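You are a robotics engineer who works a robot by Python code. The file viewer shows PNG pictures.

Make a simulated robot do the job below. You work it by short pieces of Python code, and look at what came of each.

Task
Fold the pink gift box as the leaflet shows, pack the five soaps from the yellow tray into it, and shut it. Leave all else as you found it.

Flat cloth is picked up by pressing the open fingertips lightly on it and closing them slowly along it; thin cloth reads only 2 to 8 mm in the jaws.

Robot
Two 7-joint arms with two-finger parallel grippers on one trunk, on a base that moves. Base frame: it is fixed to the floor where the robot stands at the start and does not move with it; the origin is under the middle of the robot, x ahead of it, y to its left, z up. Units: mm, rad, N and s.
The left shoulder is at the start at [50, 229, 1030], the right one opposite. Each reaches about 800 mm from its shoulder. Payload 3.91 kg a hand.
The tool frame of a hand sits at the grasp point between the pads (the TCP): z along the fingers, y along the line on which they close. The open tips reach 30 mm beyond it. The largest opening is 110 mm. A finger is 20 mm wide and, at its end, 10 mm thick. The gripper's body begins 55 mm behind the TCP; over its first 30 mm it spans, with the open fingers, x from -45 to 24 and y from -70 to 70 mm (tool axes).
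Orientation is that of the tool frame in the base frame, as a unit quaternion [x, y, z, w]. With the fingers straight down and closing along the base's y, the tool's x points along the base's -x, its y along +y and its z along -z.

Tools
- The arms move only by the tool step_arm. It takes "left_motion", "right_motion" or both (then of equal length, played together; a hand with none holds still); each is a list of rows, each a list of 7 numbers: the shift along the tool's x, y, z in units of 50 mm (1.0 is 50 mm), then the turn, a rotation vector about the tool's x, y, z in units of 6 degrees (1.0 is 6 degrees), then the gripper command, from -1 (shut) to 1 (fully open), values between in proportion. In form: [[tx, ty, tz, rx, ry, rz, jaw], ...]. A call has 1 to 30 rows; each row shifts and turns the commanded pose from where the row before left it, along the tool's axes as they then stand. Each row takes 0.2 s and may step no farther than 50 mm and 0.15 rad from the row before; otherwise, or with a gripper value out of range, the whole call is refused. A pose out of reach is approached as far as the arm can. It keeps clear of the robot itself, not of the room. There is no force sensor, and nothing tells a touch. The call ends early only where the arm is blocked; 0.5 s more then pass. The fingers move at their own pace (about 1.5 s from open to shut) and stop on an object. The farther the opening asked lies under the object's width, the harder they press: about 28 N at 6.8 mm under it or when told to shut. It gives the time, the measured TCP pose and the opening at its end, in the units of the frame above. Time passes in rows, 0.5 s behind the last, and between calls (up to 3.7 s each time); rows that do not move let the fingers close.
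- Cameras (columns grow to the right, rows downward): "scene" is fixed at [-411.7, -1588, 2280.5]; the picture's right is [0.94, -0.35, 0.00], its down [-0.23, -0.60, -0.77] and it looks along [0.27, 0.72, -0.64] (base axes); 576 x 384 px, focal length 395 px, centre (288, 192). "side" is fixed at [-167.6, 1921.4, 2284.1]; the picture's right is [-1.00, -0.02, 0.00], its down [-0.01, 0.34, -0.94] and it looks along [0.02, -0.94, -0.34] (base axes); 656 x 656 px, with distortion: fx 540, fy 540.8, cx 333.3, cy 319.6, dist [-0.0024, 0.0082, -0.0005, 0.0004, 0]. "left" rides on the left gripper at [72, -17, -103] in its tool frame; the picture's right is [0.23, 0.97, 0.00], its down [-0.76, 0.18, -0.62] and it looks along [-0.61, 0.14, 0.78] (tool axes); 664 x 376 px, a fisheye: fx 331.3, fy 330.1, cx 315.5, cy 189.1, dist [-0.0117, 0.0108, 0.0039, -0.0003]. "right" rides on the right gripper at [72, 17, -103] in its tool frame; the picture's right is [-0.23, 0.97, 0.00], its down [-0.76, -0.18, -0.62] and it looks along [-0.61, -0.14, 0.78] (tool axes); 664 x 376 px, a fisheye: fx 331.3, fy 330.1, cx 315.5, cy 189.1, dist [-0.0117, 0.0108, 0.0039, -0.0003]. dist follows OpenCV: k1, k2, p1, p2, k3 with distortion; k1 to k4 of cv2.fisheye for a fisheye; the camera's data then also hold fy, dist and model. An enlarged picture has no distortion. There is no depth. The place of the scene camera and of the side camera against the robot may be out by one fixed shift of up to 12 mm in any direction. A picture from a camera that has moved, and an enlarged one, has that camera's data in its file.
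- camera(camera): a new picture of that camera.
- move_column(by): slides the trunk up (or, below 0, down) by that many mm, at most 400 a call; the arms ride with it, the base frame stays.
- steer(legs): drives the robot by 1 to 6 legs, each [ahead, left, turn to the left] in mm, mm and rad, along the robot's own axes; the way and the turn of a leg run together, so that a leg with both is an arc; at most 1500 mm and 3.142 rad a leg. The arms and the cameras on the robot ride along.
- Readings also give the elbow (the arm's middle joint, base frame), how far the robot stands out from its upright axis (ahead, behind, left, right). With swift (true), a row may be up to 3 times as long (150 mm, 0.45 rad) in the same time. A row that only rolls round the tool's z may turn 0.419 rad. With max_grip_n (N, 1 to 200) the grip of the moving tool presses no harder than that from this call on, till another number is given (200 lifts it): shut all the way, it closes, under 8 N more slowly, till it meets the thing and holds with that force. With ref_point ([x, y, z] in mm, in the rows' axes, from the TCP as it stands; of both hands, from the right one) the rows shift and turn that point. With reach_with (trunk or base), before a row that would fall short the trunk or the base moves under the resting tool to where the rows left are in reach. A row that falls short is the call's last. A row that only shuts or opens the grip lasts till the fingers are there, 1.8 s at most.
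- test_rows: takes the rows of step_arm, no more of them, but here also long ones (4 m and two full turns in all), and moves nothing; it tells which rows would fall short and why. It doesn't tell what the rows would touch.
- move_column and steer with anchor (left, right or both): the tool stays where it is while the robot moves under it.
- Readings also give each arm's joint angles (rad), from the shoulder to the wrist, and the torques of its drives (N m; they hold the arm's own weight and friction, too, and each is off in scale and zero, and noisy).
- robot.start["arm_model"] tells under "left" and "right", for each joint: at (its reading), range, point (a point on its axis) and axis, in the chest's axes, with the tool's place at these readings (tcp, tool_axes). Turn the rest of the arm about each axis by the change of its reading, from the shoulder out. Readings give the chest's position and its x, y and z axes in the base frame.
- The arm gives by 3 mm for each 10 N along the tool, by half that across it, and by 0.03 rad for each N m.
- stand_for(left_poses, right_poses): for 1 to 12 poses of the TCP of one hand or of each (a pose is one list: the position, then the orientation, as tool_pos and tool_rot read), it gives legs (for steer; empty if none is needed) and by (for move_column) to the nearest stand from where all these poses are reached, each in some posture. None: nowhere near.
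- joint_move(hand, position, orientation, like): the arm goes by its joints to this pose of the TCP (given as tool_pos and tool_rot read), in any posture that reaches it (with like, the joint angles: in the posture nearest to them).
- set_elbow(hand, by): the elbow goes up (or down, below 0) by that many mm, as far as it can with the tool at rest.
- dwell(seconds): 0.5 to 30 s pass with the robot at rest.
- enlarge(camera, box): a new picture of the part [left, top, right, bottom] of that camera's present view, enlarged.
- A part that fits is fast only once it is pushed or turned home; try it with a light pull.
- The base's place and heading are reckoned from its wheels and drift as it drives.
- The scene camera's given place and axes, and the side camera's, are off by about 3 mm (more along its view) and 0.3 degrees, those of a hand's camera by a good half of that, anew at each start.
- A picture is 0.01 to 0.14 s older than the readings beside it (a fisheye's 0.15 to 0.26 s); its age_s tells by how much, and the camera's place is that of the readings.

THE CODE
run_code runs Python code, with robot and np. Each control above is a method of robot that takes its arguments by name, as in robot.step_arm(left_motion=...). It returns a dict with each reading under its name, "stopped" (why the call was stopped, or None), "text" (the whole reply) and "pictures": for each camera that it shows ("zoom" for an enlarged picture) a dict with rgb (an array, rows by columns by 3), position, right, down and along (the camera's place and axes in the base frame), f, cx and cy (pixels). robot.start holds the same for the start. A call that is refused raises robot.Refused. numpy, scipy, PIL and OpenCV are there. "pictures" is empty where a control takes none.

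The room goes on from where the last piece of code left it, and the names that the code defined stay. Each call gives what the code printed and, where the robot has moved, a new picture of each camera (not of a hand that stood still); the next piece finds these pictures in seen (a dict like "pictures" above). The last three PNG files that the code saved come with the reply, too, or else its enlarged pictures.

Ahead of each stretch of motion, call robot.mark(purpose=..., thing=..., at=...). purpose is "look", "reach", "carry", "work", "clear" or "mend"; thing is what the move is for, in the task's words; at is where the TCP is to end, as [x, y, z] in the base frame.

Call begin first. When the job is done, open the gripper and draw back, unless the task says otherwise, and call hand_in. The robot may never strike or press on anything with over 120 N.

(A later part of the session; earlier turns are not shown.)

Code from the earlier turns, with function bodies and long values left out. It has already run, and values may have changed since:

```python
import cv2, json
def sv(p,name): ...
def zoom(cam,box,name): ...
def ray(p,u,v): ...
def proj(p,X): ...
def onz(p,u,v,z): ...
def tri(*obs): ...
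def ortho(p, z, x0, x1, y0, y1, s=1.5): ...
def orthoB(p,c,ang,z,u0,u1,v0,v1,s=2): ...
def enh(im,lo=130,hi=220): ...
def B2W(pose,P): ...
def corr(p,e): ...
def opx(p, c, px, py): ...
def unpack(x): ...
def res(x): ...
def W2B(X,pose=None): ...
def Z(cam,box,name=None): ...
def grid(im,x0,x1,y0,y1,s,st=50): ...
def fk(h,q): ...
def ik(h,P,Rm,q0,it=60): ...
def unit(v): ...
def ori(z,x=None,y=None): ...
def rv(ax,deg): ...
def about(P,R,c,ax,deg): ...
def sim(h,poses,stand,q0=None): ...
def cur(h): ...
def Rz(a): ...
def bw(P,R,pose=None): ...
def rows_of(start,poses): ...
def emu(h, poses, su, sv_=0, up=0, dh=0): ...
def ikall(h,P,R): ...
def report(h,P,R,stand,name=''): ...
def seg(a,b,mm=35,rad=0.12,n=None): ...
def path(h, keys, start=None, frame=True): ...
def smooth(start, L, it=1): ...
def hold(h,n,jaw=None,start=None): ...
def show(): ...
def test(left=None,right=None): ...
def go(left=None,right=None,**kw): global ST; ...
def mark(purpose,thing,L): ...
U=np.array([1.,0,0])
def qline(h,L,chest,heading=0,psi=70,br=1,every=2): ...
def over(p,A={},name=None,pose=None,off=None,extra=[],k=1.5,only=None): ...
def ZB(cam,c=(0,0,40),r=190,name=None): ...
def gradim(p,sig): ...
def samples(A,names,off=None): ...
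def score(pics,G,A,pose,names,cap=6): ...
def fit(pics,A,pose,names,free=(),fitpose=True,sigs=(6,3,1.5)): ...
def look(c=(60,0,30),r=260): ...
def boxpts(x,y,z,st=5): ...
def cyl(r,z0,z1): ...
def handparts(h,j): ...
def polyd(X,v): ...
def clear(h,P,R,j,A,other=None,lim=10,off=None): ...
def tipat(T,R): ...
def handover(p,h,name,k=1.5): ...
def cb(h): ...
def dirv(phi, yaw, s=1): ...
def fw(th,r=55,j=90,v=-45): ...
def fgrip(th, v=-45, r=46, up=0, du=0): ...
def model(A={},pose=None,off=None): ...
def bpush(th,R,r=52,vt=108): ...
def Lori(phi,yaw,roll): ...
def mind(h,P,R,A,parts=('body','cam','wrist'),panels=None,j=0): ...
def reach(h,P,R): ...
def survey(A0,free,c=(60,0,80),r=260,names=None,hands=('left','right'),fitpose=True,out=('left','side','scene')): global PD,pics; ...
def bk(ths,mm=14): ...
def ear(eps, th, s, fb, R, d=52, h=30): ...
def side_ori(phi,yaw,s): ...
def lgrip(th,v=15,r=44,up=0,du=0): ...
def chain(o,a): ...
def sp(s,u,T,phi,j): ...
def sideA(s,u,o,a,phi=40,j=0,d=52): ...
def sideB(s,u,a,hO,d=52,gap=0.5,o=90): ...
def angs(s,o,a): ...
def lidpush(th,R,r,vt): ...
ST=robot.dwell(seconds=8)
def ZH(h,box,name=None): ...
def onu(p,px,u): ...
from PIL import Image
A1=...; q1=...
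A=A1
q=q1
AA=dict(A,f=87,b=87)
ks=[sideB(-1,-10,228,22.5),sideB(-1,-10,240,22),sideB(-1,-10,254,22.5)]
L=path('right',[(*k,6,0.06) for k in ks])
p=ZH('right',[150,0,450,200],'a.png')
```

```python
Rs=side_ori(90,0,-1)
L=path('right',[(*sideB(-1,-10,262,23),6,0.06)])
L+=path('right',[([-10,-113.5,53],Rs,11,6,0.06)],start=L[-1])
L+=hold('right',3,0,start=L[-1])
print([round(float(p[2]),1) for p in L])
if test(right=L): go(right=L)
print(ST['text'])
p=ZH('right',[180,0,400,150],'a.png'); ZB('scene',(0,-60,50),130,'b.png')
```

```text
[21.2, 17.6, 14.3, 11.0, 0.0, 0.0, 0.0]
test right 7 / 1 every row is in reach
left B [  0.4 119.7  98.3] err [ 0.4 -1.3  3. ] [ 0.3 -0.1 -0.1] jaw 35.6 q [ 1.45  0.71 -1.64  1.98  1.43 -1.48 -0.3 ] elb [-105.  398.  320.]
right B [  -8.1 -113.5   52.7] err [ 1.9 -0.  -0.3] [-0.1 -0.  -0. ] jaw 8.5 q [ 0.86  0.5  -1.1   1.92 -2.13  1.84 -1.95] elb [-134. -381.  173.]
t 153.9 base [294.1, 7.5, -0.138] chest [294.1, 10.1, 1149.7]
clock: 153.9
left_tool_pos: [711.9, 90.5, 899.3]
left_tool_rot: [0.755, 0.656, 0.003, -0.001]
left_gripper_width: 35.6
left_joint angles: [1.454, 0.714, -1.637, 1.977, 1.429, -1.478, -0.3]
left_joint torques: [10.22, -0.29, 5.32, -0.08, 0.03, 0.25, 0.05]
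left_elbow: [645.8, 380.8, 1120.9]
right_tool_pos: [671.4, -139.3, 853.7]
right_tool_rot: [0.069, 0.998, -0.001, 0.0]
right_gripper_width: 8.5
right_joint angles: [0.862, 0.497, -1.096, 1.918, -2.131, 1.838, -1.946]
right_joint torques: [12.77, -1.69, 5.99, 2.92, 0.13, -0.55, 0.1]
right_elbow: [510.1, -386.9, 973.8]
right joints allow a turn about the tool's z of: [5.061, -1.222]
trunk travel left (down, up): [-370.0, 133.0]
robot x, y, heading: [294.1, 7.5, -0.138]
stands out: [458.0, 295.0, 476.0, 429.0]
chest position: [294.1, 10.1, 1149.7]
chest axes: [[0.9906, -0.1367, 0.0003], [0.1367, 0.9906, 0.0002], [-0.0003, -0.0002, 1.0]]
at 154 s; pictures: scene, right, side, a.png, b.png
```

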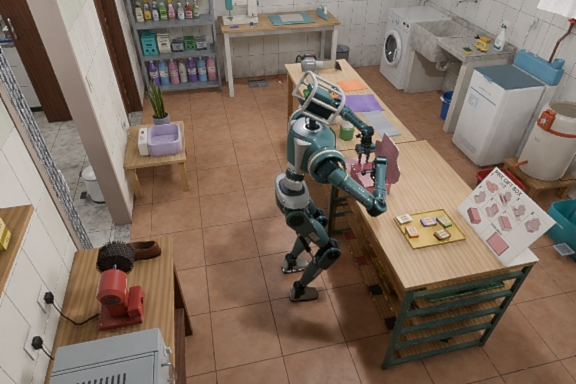

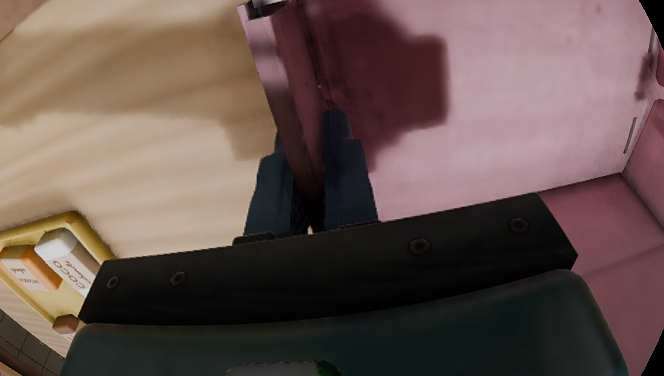

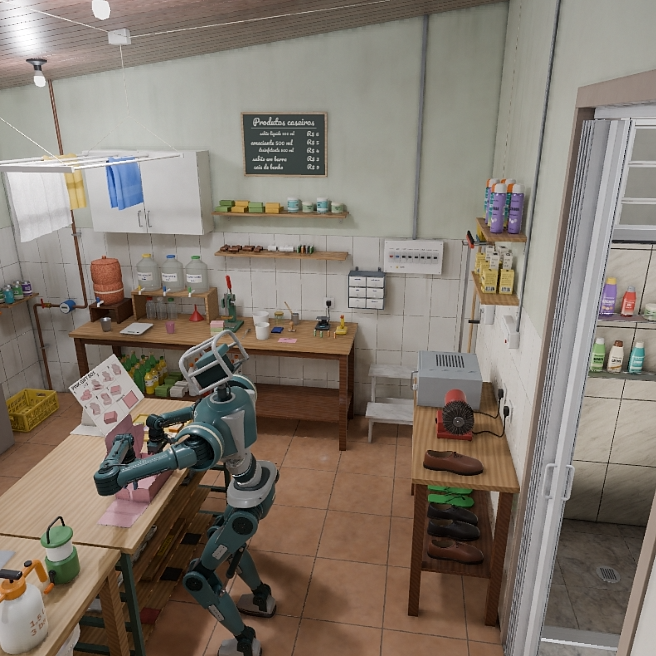

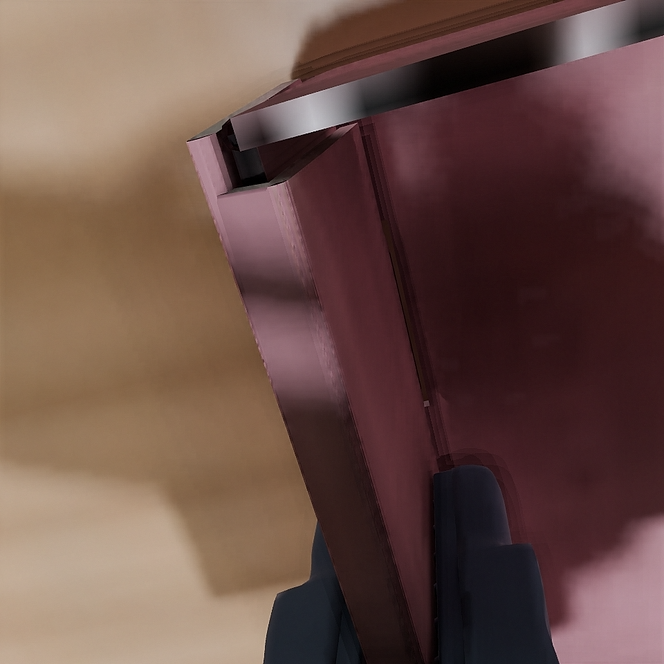

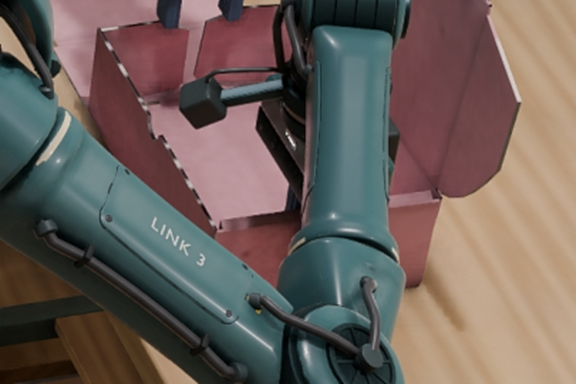

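```python
print([k for k in ST.keys()])
p=ZH('right',[270,10,370,110])
im=np.clip((p['rgb']/255.)**0.6*255*1.25,0,255).astype(np.uint8); Image.fromarray(im).resize((1000,1000),Image.LANCZOS).save('a.png')
AR=dict(AA,**angs(-1,90,270))
over(dict(p,rgb=im),AR,'b.png',pose=q,k=1.5)
p=ZH('right',[220,0,300,80])
im=np.clip((p['rgb']/255.)**0.7*255*1.1,0,255).astype(np.uint8); Image.fromarray(im).resize((900,900),Image.LANCZOS).save('c.png')
```

```text
['stopped', 'text', 'clock', 'left_tool_pos', 'left_tool_rot', 'left_gripper_width', 'left_joint angles', 'left_joint torques', 'left_elbow', 'right_tool_pos', 'right_tool_rot', 'right_gripper_width', 'right_joint angles', 'right_joint torques', 'right_elbow', "right joints allow a turn about the tool's z of", 'trunk travel left (down, up)', 'robot x, y, heading', 'stands out', 'chest position', 'chest axes', 'pictures']
at 154 s; pictures: a.png, b.png, c.png
```

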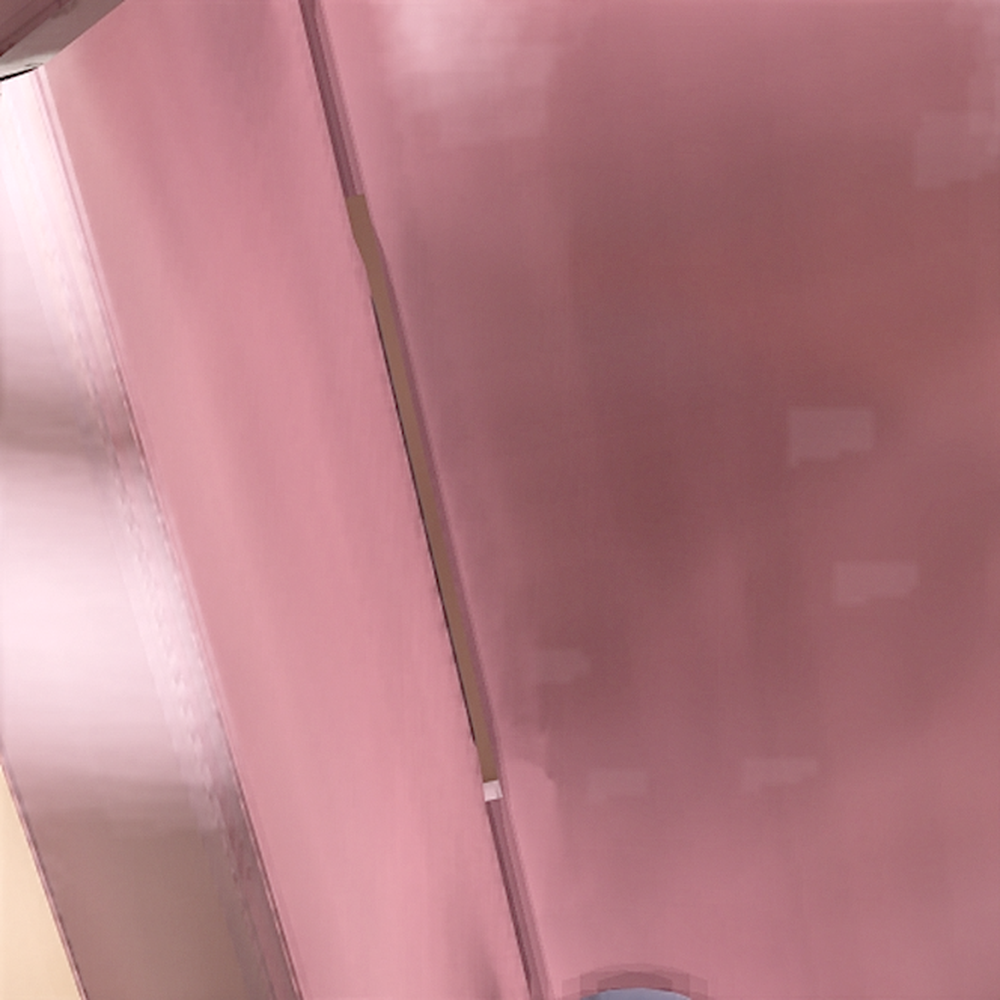

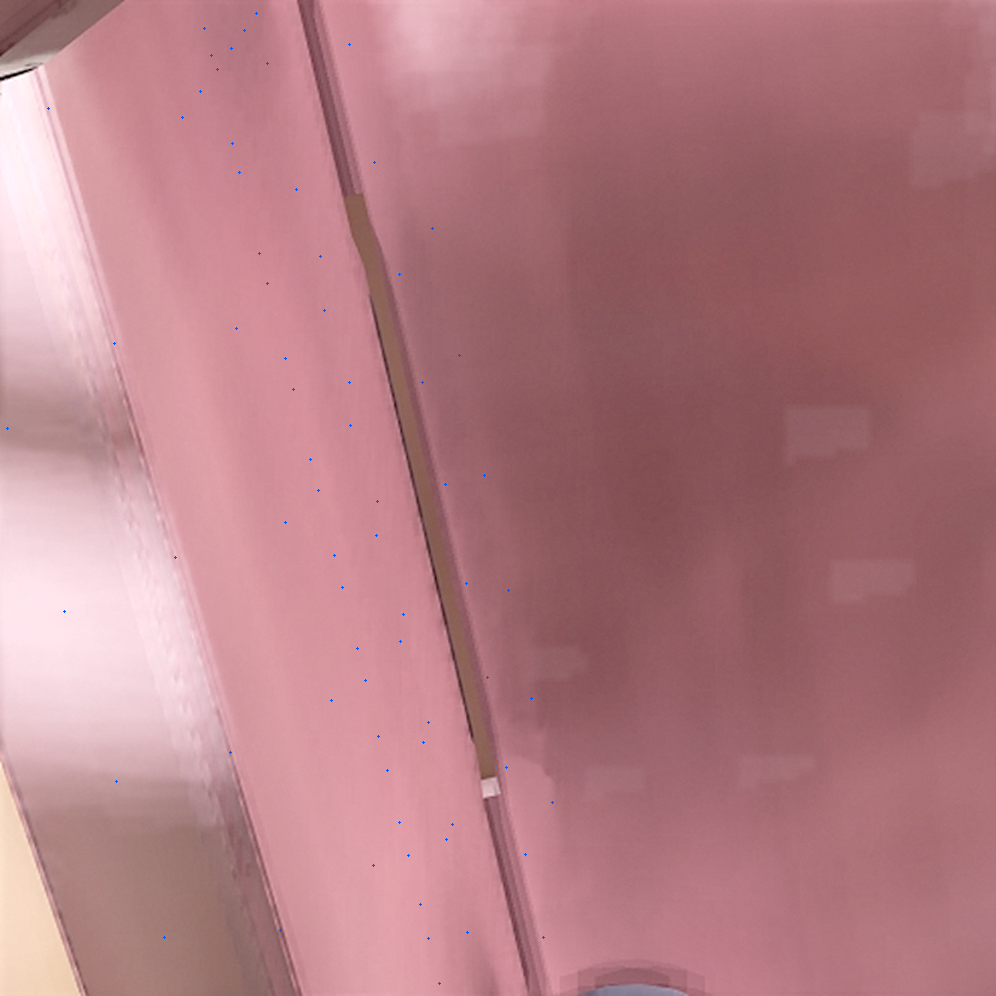

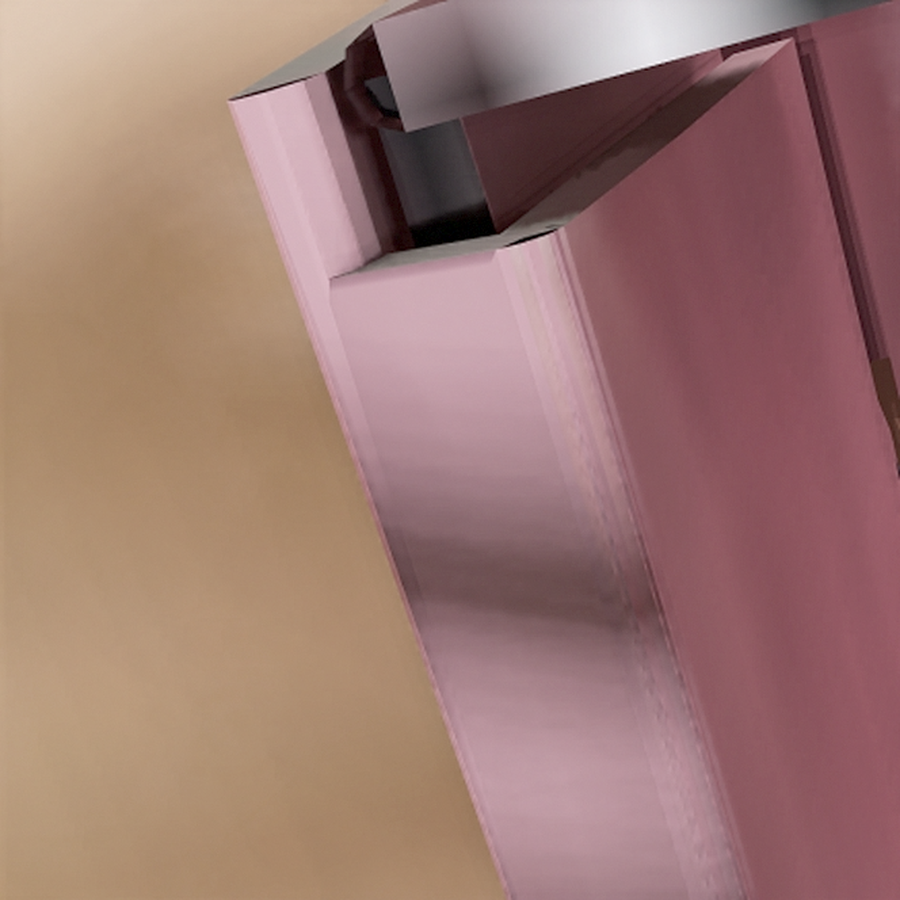

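```python
p0=p
L=path('right',[([-10,-113.5,44],Rs,0,3)]); L+=hold('right',1,start=L[-1])
mark('work','pink gift box: right inner wall, tabs pressed home',L)
go(right=L,max_grip_n=18)
print(ST['text'][:200], [k for k in ST.keys()][18:])
def boost(p,name,g=0.6,k=1.25,s=900):
    im=np.clip((p['rgb']/255.)**g*255*k,0,255).astype(np.uint8); Image.fromarray(im).resize((s,int(s*im.shape[0]/im.shape[1])),Image.LANCZOS).save(name)
boost(ZH('right',[270,10,370,110]),'a.png'); boost(ZH('right',[210,0,310,100]),'b.png',0.7,1.1)
```

```text
left B [  0.2 119.7  98.4] err [ 0.2 -1.3  3.1] [ 0.2 -0.3 -0. ] jaw 35.8 q [ 1.45  0.71 -1.64  1.98  1.43 -1.48 -0.3 ] elb [-105.  398.  320.]
right B [  -7.9 -113.1   52.5] err [2.1 0.4 8.5] [ 0.  -0.1  0.1] jaw 8.9 q [ 0.9   0.51 -1.14  1.92 -2.1   1.8  -1.93] elb [-127. -382.  183.]
t 154.8 base [294.1, 7.5, -0.138] chest [293.3, 9.7, 1149.9]
clock: 154.8
left_tool_pos: [711.7, 90.5, 899.4]
left_tool_rot: [0.754, 0.656, 0.003, 0.001]
left_gripper_width: 35.8
left_joint angles: [1.454, 0.714, -1.637, 1.976, 1.428, -1.478, -0.3]
left_joint t ['stands out', 'chest position', 'chest axes', 'pictures']
at 155 s; pictures: scene, side, a.png, b.png
```

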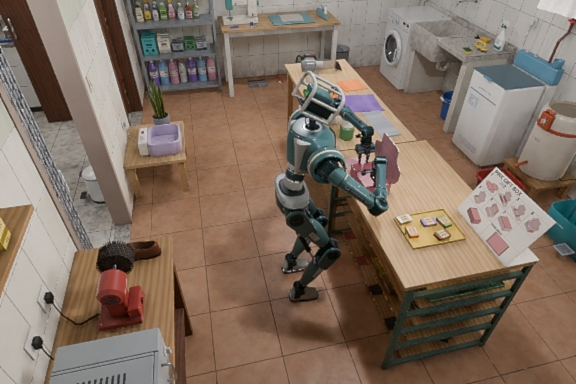

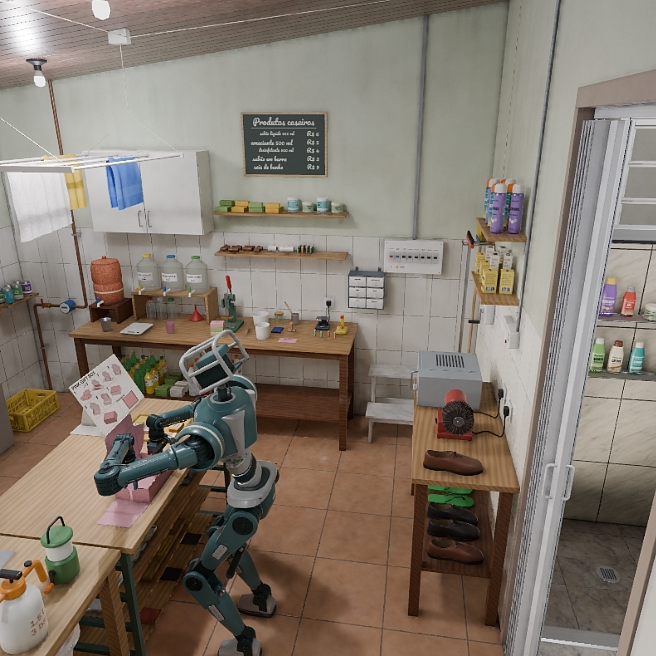

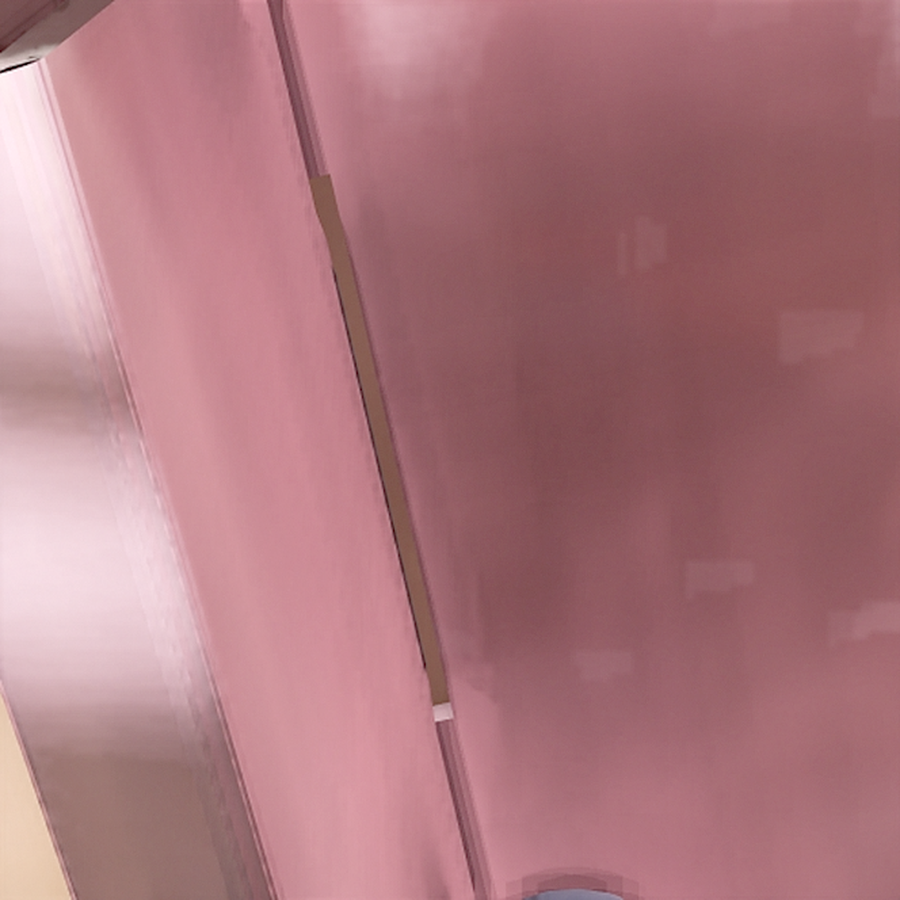

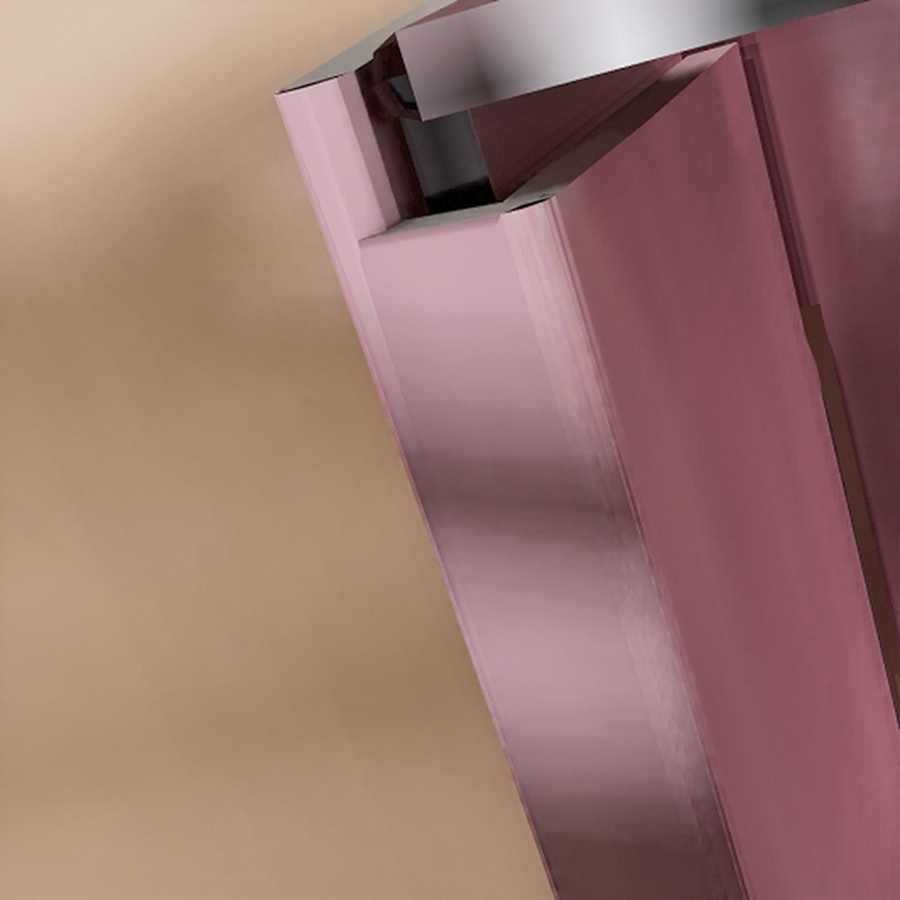

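```python
go(right=hold('right',2),max_grip_n=7)
print(ST['text'][:120])
boost(ZH('right',[270,10,370,110]),'a.png')
go(right=hold('right',2,22),max_grip_n=200)
print(ST['text'][:120])
boost(ZH('right',[270,0,370,100]),'b.png'); boost(ZH('right',[180,0,420,180]),'c.png',0.7,1.1)
```

```text
left B [  0.2 119.6  98.4] err [ 0.2 -1.4  3.1] [ 0.3 -0.1 -0. ] jaw 35.9 q [ 1.45  0.71 -1.64  1.98  1.43 -1.48 -0.3 ] elb [-105.  398.  320.]
right B [  -9.4 -113.5   48.2] err [0.6 0.  4.2] [-0.1 -0.5  0.1] jaw 9.0 q [ 0.9   0.52 -1.15  1.92 -2.11  1.79 -1.93] elb [-127. -382.  182.]
t 155.6 base [294.1, 7.5, -0.138] chest [293.8, 9.5, 1149.6]
clock: 155.6
left_tool_pos: [711.7, 90.4, 899.4]
left_tool_rot: [0.754, 0.656, 0.003, -0.001]
left_gripper_width: 35.9
l
left B [  0.3 119.9  98.2] err [ 0.3 -1.1  2.9] [ 0.3 -0.1 -0.1] jaw 35.4 q [ 1.45  0.71 -1.64  1.98  1.43 -1.48 -0.3 ] elb [-105.  398.  320.]
right B [ -10.5 -111.9   43.3] err [-0.5  1.6 -0.7] [0.2 0.2 0.1] jaw 22.0 q [ 0.89  0.51 -1.15  1.91 -2.11  1.78 -1.93] elb [-131. -381.  181.]
t 156.6 base [294.1, 7.5, -0.138] chest [295.3, 10.8, 1149.9]
clock: 156.6
left_tool_pos: [711.8, 90.7, 899.2]
left_tool_rot: [0.755, 0.656, 0.003, -0.001]
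left_gripper_width: 35.4
l
at 157 s; pictures: scene, right, side, a.png, b.png, c.png
```

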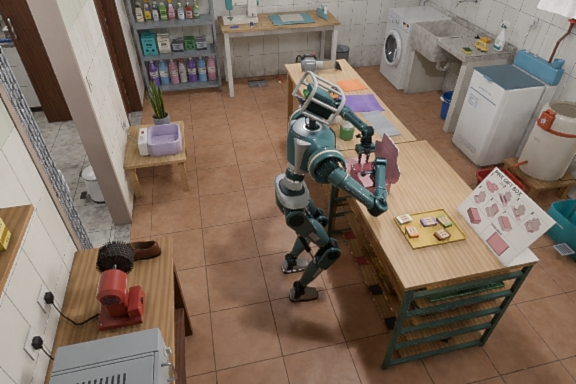

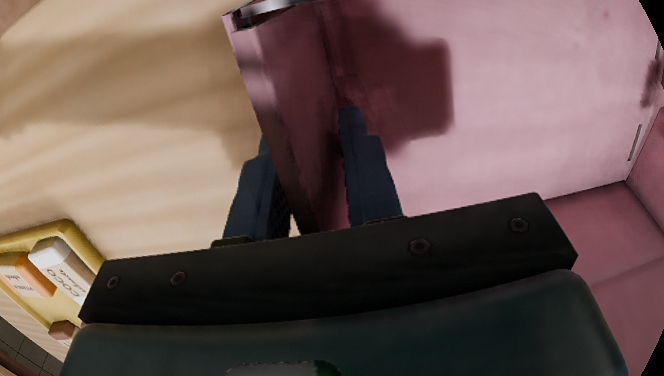

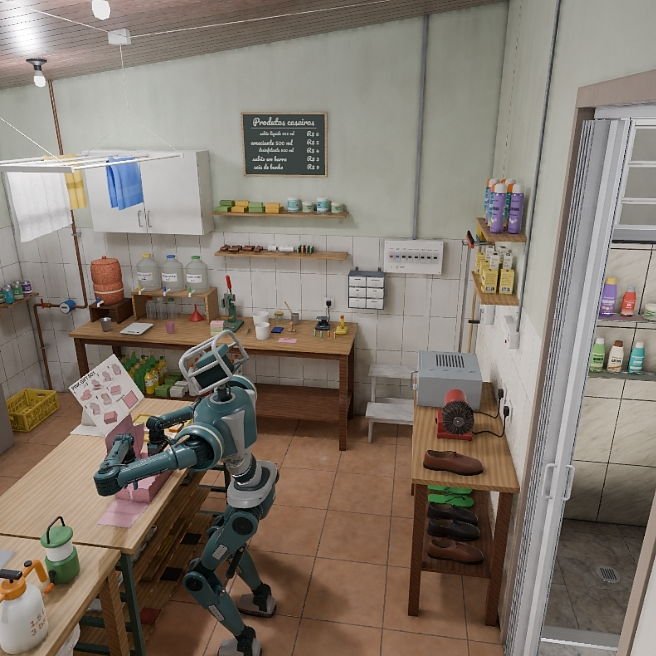

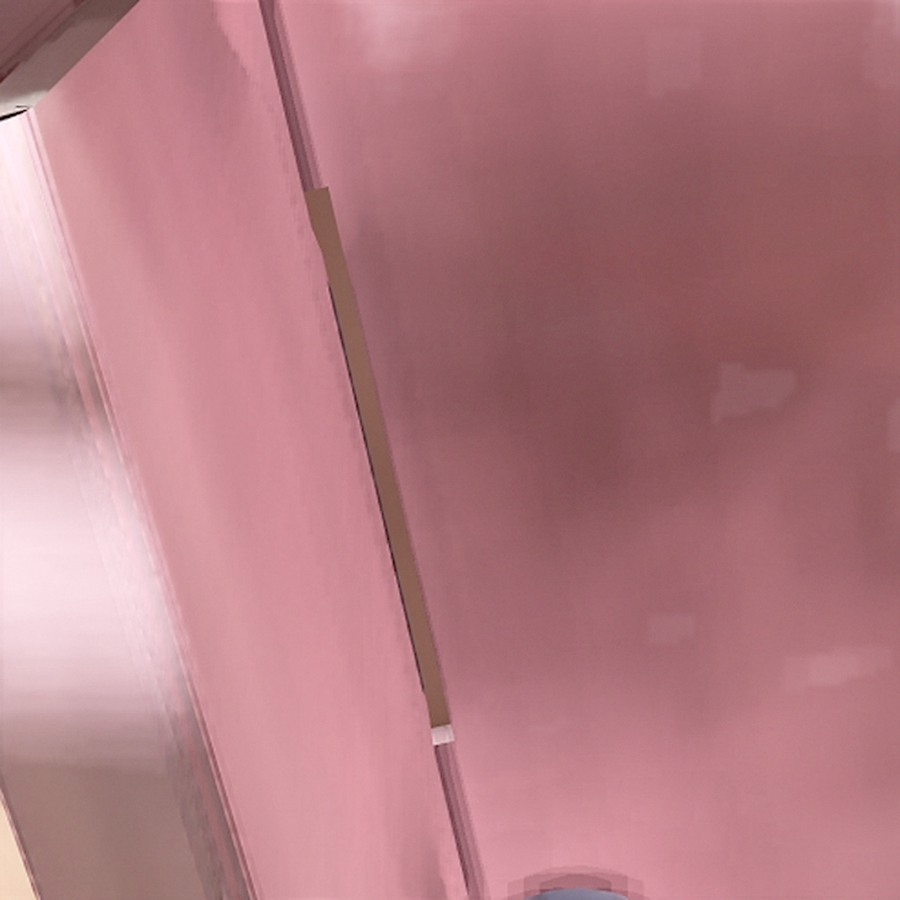

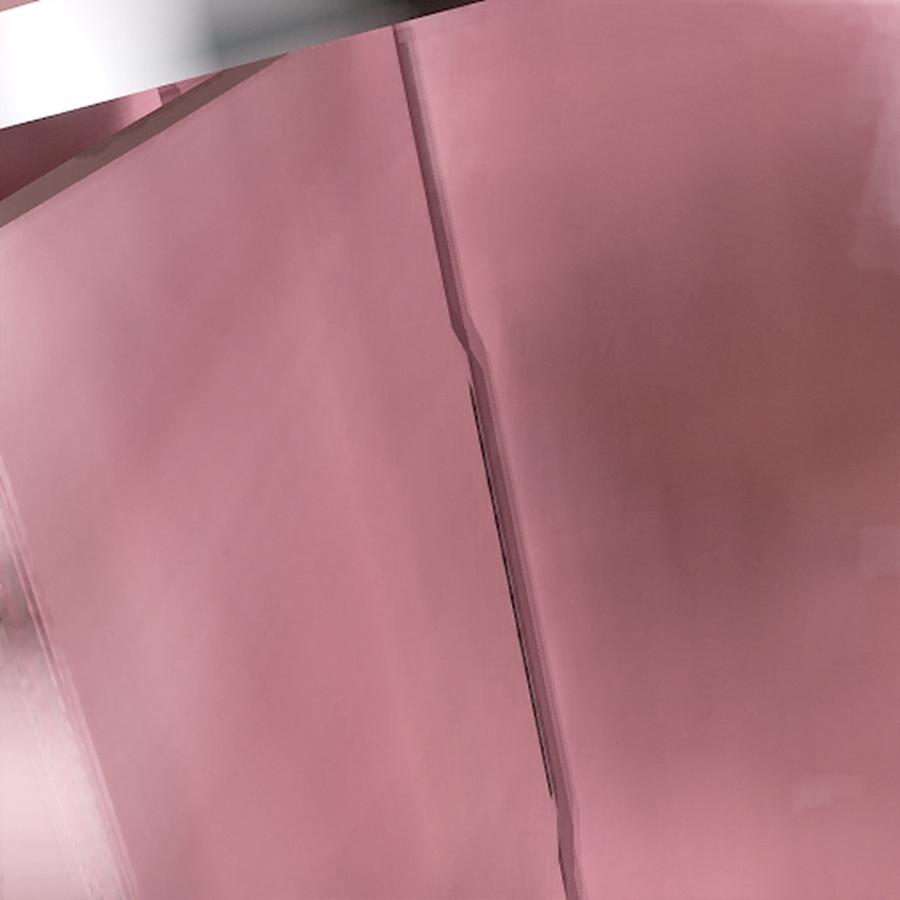

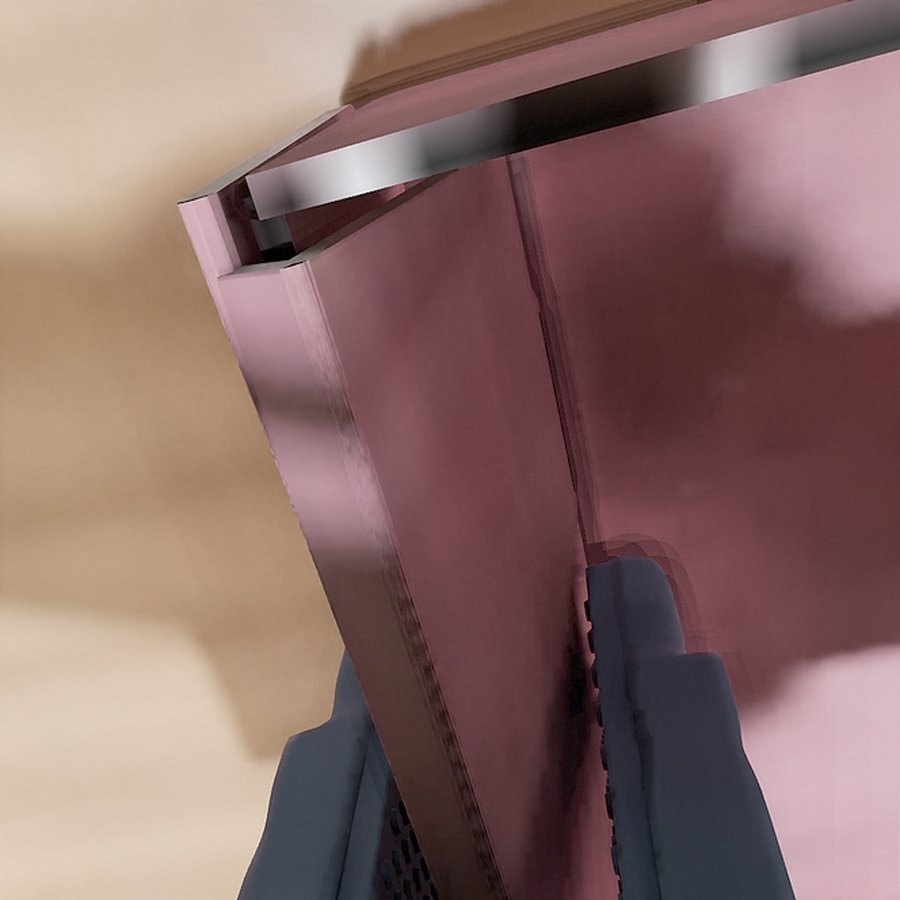

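```python
print(W2B(p0['position'])[0], p0['rgb'].shape, p0['f'],p0['cx'],p0['cy'])
s=p0['rgb'].shape[0]/900
def bp(p,x,y,w,s=1): 
    return W2B(onz(p,(x+.5)*s-.5,(y+.5)*s-.5,801+w))[0].round(2)
grid(p0,'a.png') if False else None
im=np.clip((p0['rgb']/255.)**0.7*255*1.2,0,255).astype(np.uint8)
im=cv2.resize(im,(1800,1800),interpolation=cv2.INTER_CUBIC)[0:800,400:1800]
Image.fromarray(im).save('a.png')
pz=ZH('right',[215,0,285,70]); im=np.clip((pz['rgb']/255.)**0.7*255*1.2,0,255).astype(np.uint8)
Image.fromarray(cv2.resize(im,(1000,1000),interpolation=cv2.INTER_CUBIC)).save('b.png')
ZB('side',(0,-110,50),90,'c.png')
```

```text
[-82.43 -96.57 156.8 ] (664, 664, 3) 2038.7 724.9 1364.3
at 157 s; pictures: a.png, b.png, c.png
```

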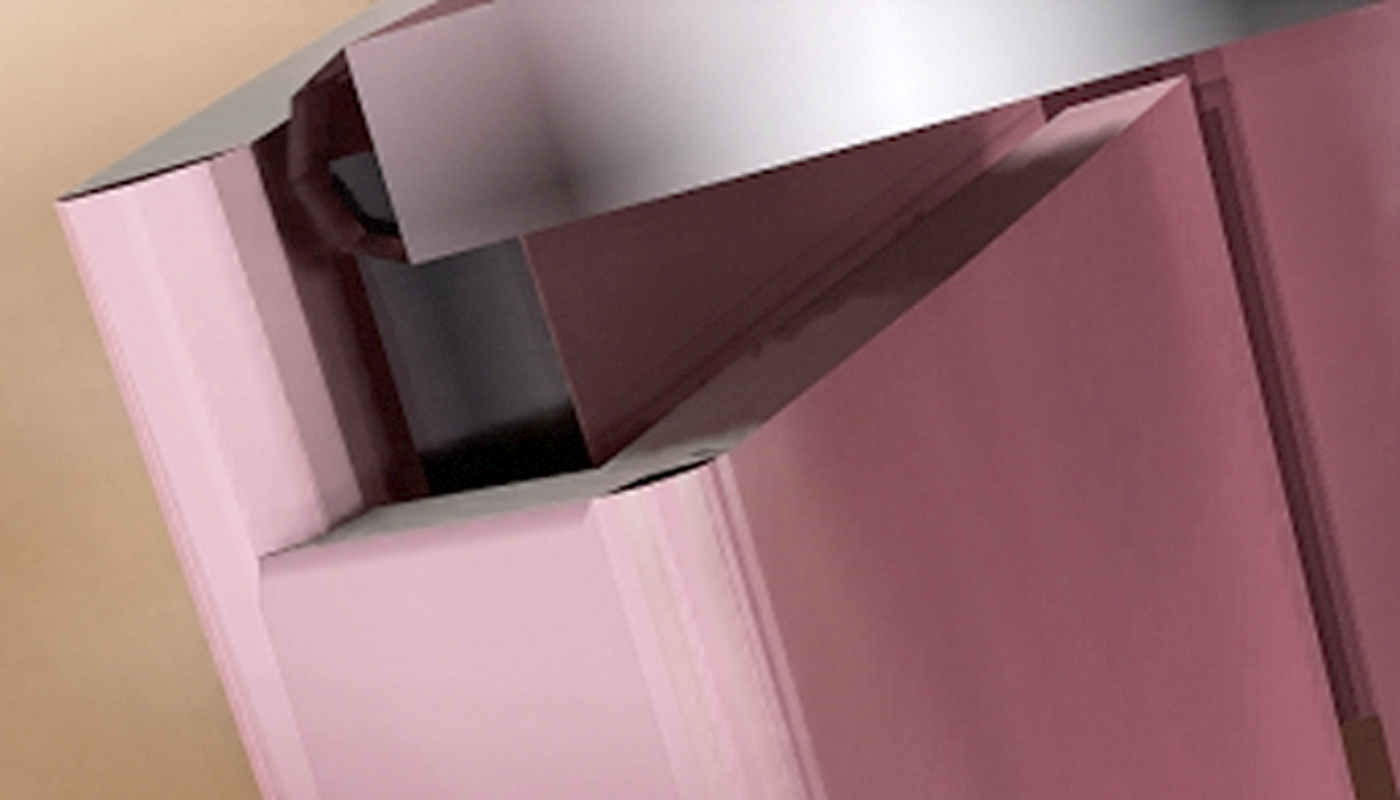

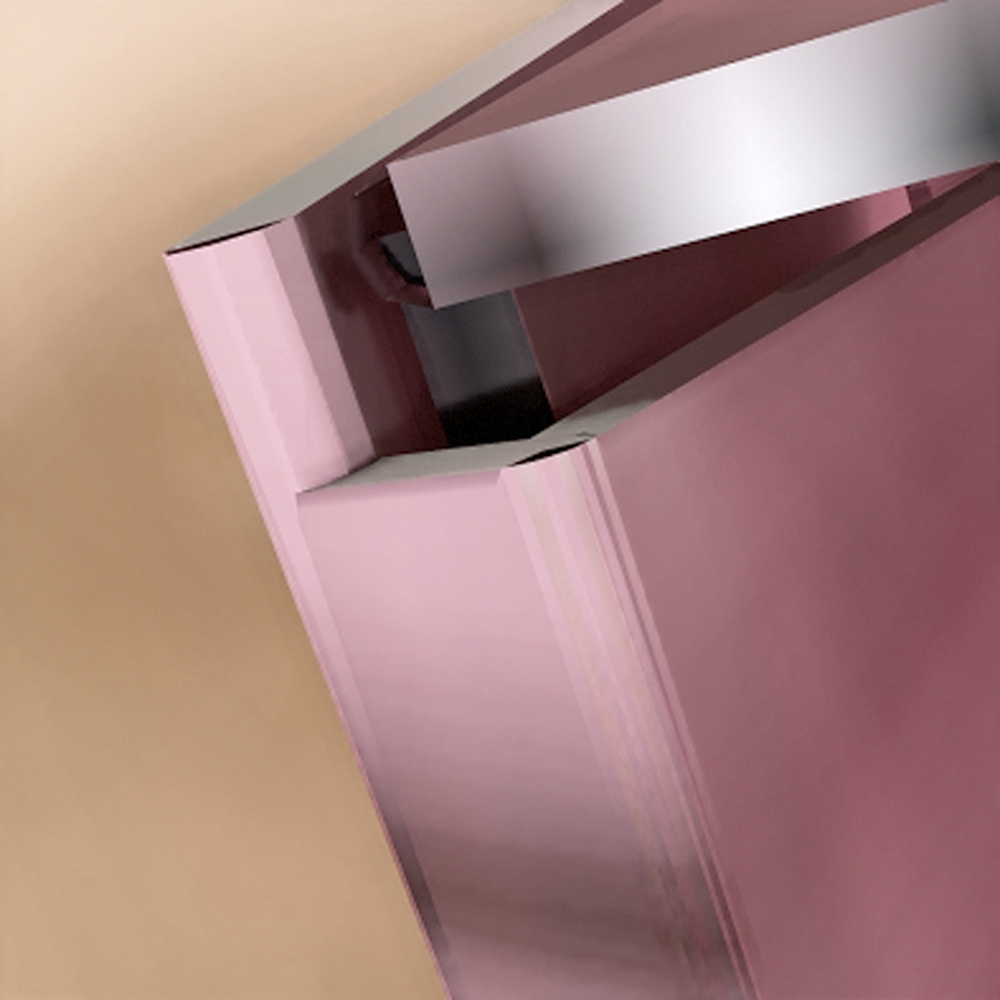

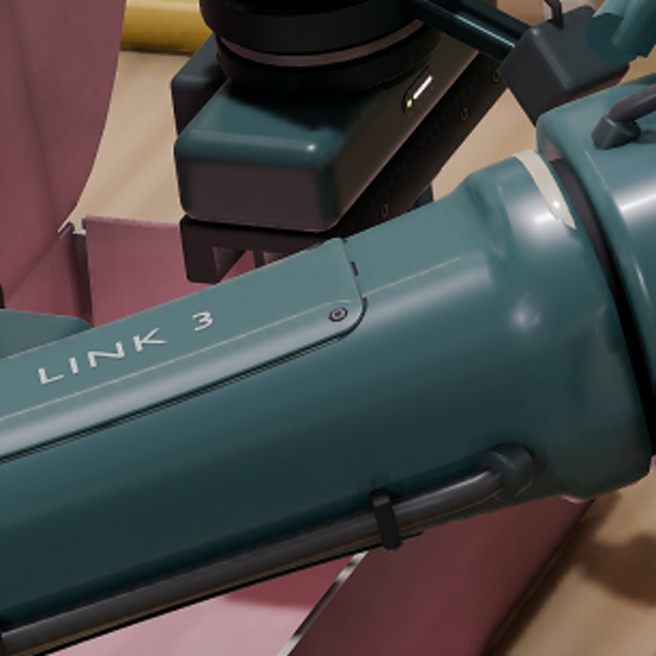

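```python
s=664/1800
C=W2B(p0['position'])[0]
def P_(x,y,w): return bp(p0,x+400,y,w,s)
fw=[P_(410,264,74.5),P_(1380,4,74.5)]; print('front wall inner top edge',fw)
br=[P_(262,558,76.8),P_(598,496,76.8)]; print('bridge',br)
print('outer wall top',P_(58,200,76),P_(250,145,76),P_(262,800,76))
print('inner wall top', P_(715,458,76),P_(820,800,76))
print('inner bottom corner',[ (w,P_(1185,75,w)) for w in (4,7,10)])
d=fw[1]-fw[0]; e=br[1]-br[0]; da=np.arctan2(e[0],e[1])-np.arctan2(d[0],d[1]); du=br[0][0]-C[0]
print(np.degrees(da),du,np.degrees(np.arctan(np.tan(da)*(C[2]-76.8)/du)))
```

```text
front wall inner top edge [array([ -76.46, -113.29,   74.5 ]), array([ -76.34, -100.57,   74.5 ])]
bridge [array([ -74.03, -115.79,   76.8 ]), array([ -73.72, -111.39,   76.8 ])]
outer wall top [ -78.21 -117.01   76.  ] [ -78.21 -114.47   76.  ] [ -71.31 -117.03   76.  ]
inner wall top [ -73.7  -109.95   76.  ] [ -69.64 -109.85   76.  ]
inner bottom corner [(4, array([ -70.82, -108.75,    4.  ])), (7, array([ -71.05, -108.51,    7.  ])), (10, array([ -71.28, -108.27,   10.  ]))]
3.489578476312457 8.399134736353716 30.148972125062294
at 157 s; pictures: none, as the robot has not moved
```

```python
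def palm(s,uc,wc,th=29,j=22):
    t=np.radians(th); R=ori([np.sin(t),0,-np.cos(t)],y=[0,1,0])
    return np.array([uc,s*113.5,wc])-R@np.array([23,0,-55.]),R,j
for wc in (84,77):
    k=palm(-1,-22,wc); print(k[0].round(1),clear('right',*k,dict(AA,**angs(-1,90,262)),other=cb('left'),lim=15))
L=path('right',[(*palm(-1,-22,84,j=16),12,0.1)]); print(len(L))
test(right=L)
print(robot.start['arm_model']['right'])
```

```text
[  24.8 -113.5   47. ] f+/base 13, f+/efR 14, f+/ebR 10, f+/oR 13, f+/iR -1, f-/efR 13, f-/ebR 9, f-/oR 6, f-/iR 13, body/efR 14, body/oR 7, body/iR 7
[  24.8 -113.5   40. ] f+/table 9, f+/base 6, f+/efR 12, f+/ebR 10, f+/oR 13, f+/iR -1, f-/table 9, f-/base 9, f-/efR 11, f-/ebR 9, f-/oR 6, f-/iR 13, body/efR 8, body/oR 1, body/iR 1, cam/f 12, cam/oR 14, cam/iR 15
6
test right 6 / 1 every row is in reach
{'at': [1.51058, 0.75957, -1.05889, 2.03121, -1.39085, 2.00992, -1.84115], 'range': [[-1.15192, 2.96706], [-0.40143, 2.56563], [-2.56563, 2.56563], [0.03491, 2.51327], [-2.86234, 2.86234], [-2.00713, 2.00713], [-3.00197, 3.00197]], 'point': [[50.0, -164.6, 0.0], [50.0, -229.0, 0.0], [117.3, -293.0, -4.1], [287.0, -429.8, -4.5], [328.7, -352.8, 39.6], [378.0, -174.8, 126.3], [378.0, -174.8, 71.3]], 'axis': [[0.0, -1.0, 0.0], [-0.0602, 0.0, -0.9982], [0.7239, -0.6886, -0.0436], [-0.2842, -0.3552, 0.8905], [0.2416, 0.8723, 0.4251], [-0.9637, 0.2669, -0.0002], [0.0001, -0.0002, -1.0]], 'slides': [False, False, False, False, False, False, False], 'tcp': [378.0, -174.9, -63.7], 'tool_axes': [[-1.0, -0.0001, -0.0001], [-0.0001, 1.0, -0.0002], [0.0001, -0.0002, -1.0]]}
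at 157 s; pictures: scene, side
```

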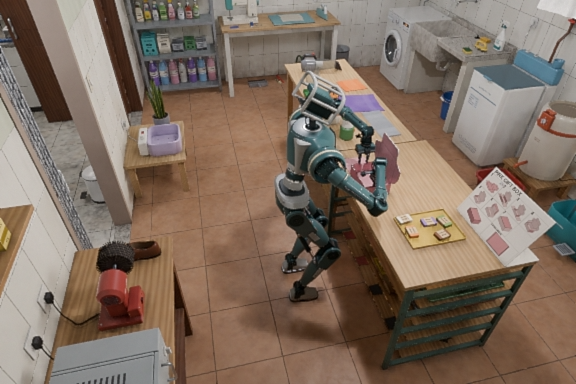

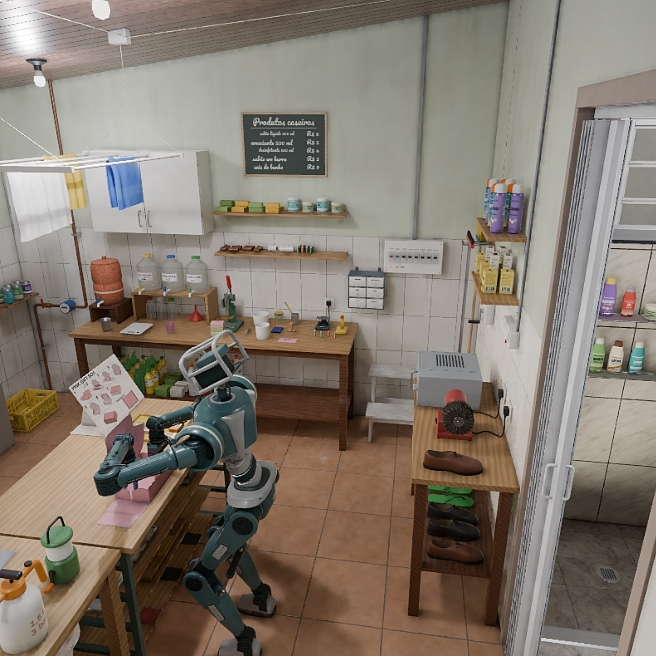

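```python
def palm(s,uc,wc,th=29,j=22,roll=2.5,vc=113.6):
    t=np.radians(th); R=rv(U,s*roll)@ori([np.sin(t),0,-np.cos(t)],y=[0,1,0])
    P=np.array([uc,0,wc])-R@np.array([23,0,-55.]); P[1]=s*vc
    return P,R,j
k=palm(-1,-22,84,j=14); print(k[1][:,2].round(3))
L=path('right',[(*k,12,0.1)]); L+=hold('right',2,0,start=L[-1])
L+=path('right',[(*palm(-1,-22,68,j=0),4)],start=L[-1])
mark('work','pink gift box: right inner wall, top pressed down so the tabs drop',L)
if test(right=L): go(right=L,max_grip_n=10)
print(ST['text'])
pr=robot.camera(camera='right')['pictures']['right']
boost(ZH('right',[130,0,430,260]),'a.png',0.7,1.1); ZB('scene',(0,-110,50),110,'b.png'); ZB('side',(0,-110,50),100,'c.png')
```

```text
[ 0.48 -0.04 -0.87]
test right 12 / 1 every row is in reach
left B [ -0.2 119.4  98.2] err [-0.2 -1.6  2.9] [ 0.2 -0.1  0. ] jaw 35.4 q [ 1.45  0.71 -1.64  1.97  1.43 -1.48 -0.3 ] elb [-105.  398.  320.]
right B [  25.5 -113.7   38.6] err [ 0.7 -0.1  7.5] [0.8 0.2 0.5] jaw 14.3 q [ 0.88  0.58 -1.33  2.06 -2.64  1.6  -1.82] elb [-140. -394.  183.]
t 159.9 base [294.1, 7.5, -0.138] chest [294.8, 9.3, 1151.1]
clock: 159.9
left_tool_pos: [711.3, 90.3, 899.2]
left_tool_rot: [0.754, 0.657, 0.002, -0.001]
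left_gripper_width: 35.4
left_joint angles: [1.454, 0.712, -1.637, 1.974, 1.431, -1.478, -0.3]
left_joint torques: [10.07, 0.16, 5.13, 0.24, 0.25, 0.03, 0.08]
left_elbow: [645.8, 380.8, 1120.9]
right_tool_pos: [704.6, -144.1, 839.6]
right_tool_rot: [0.059, 0.967, -0.03, 0.247]
right_gripper_width: 14.3
right_joint angles: [0.885, 0.576, -1.33, 2.058, -2.641, 1.6, -1.817]
right_joint torques: [4.94, 0.38, 0.82, 0.32, 0.39, -0.74, 0.1]
right_elbow: [502.3, -399.0, 984.0]
right joints allow a turn about the tool's z of: [5.061, -2.094]
trunk travel left (down, up): [-370.0, 133.0]
robot x, y, heading: [294.1, 7.5, -0.138]
stands out: [458.0, 295.0, 476.0, 445.0]
chest position: [294.8, 9.3, 1151.1]
chest axes: [[0.9906, -0.1368, 0.0015], [0.1367, 0.9906, 0.0003], [-0.0015, -0.0001, 1.0]]
at 160 s; pictures: scene, right, side, a.png, b.png, c.png
```

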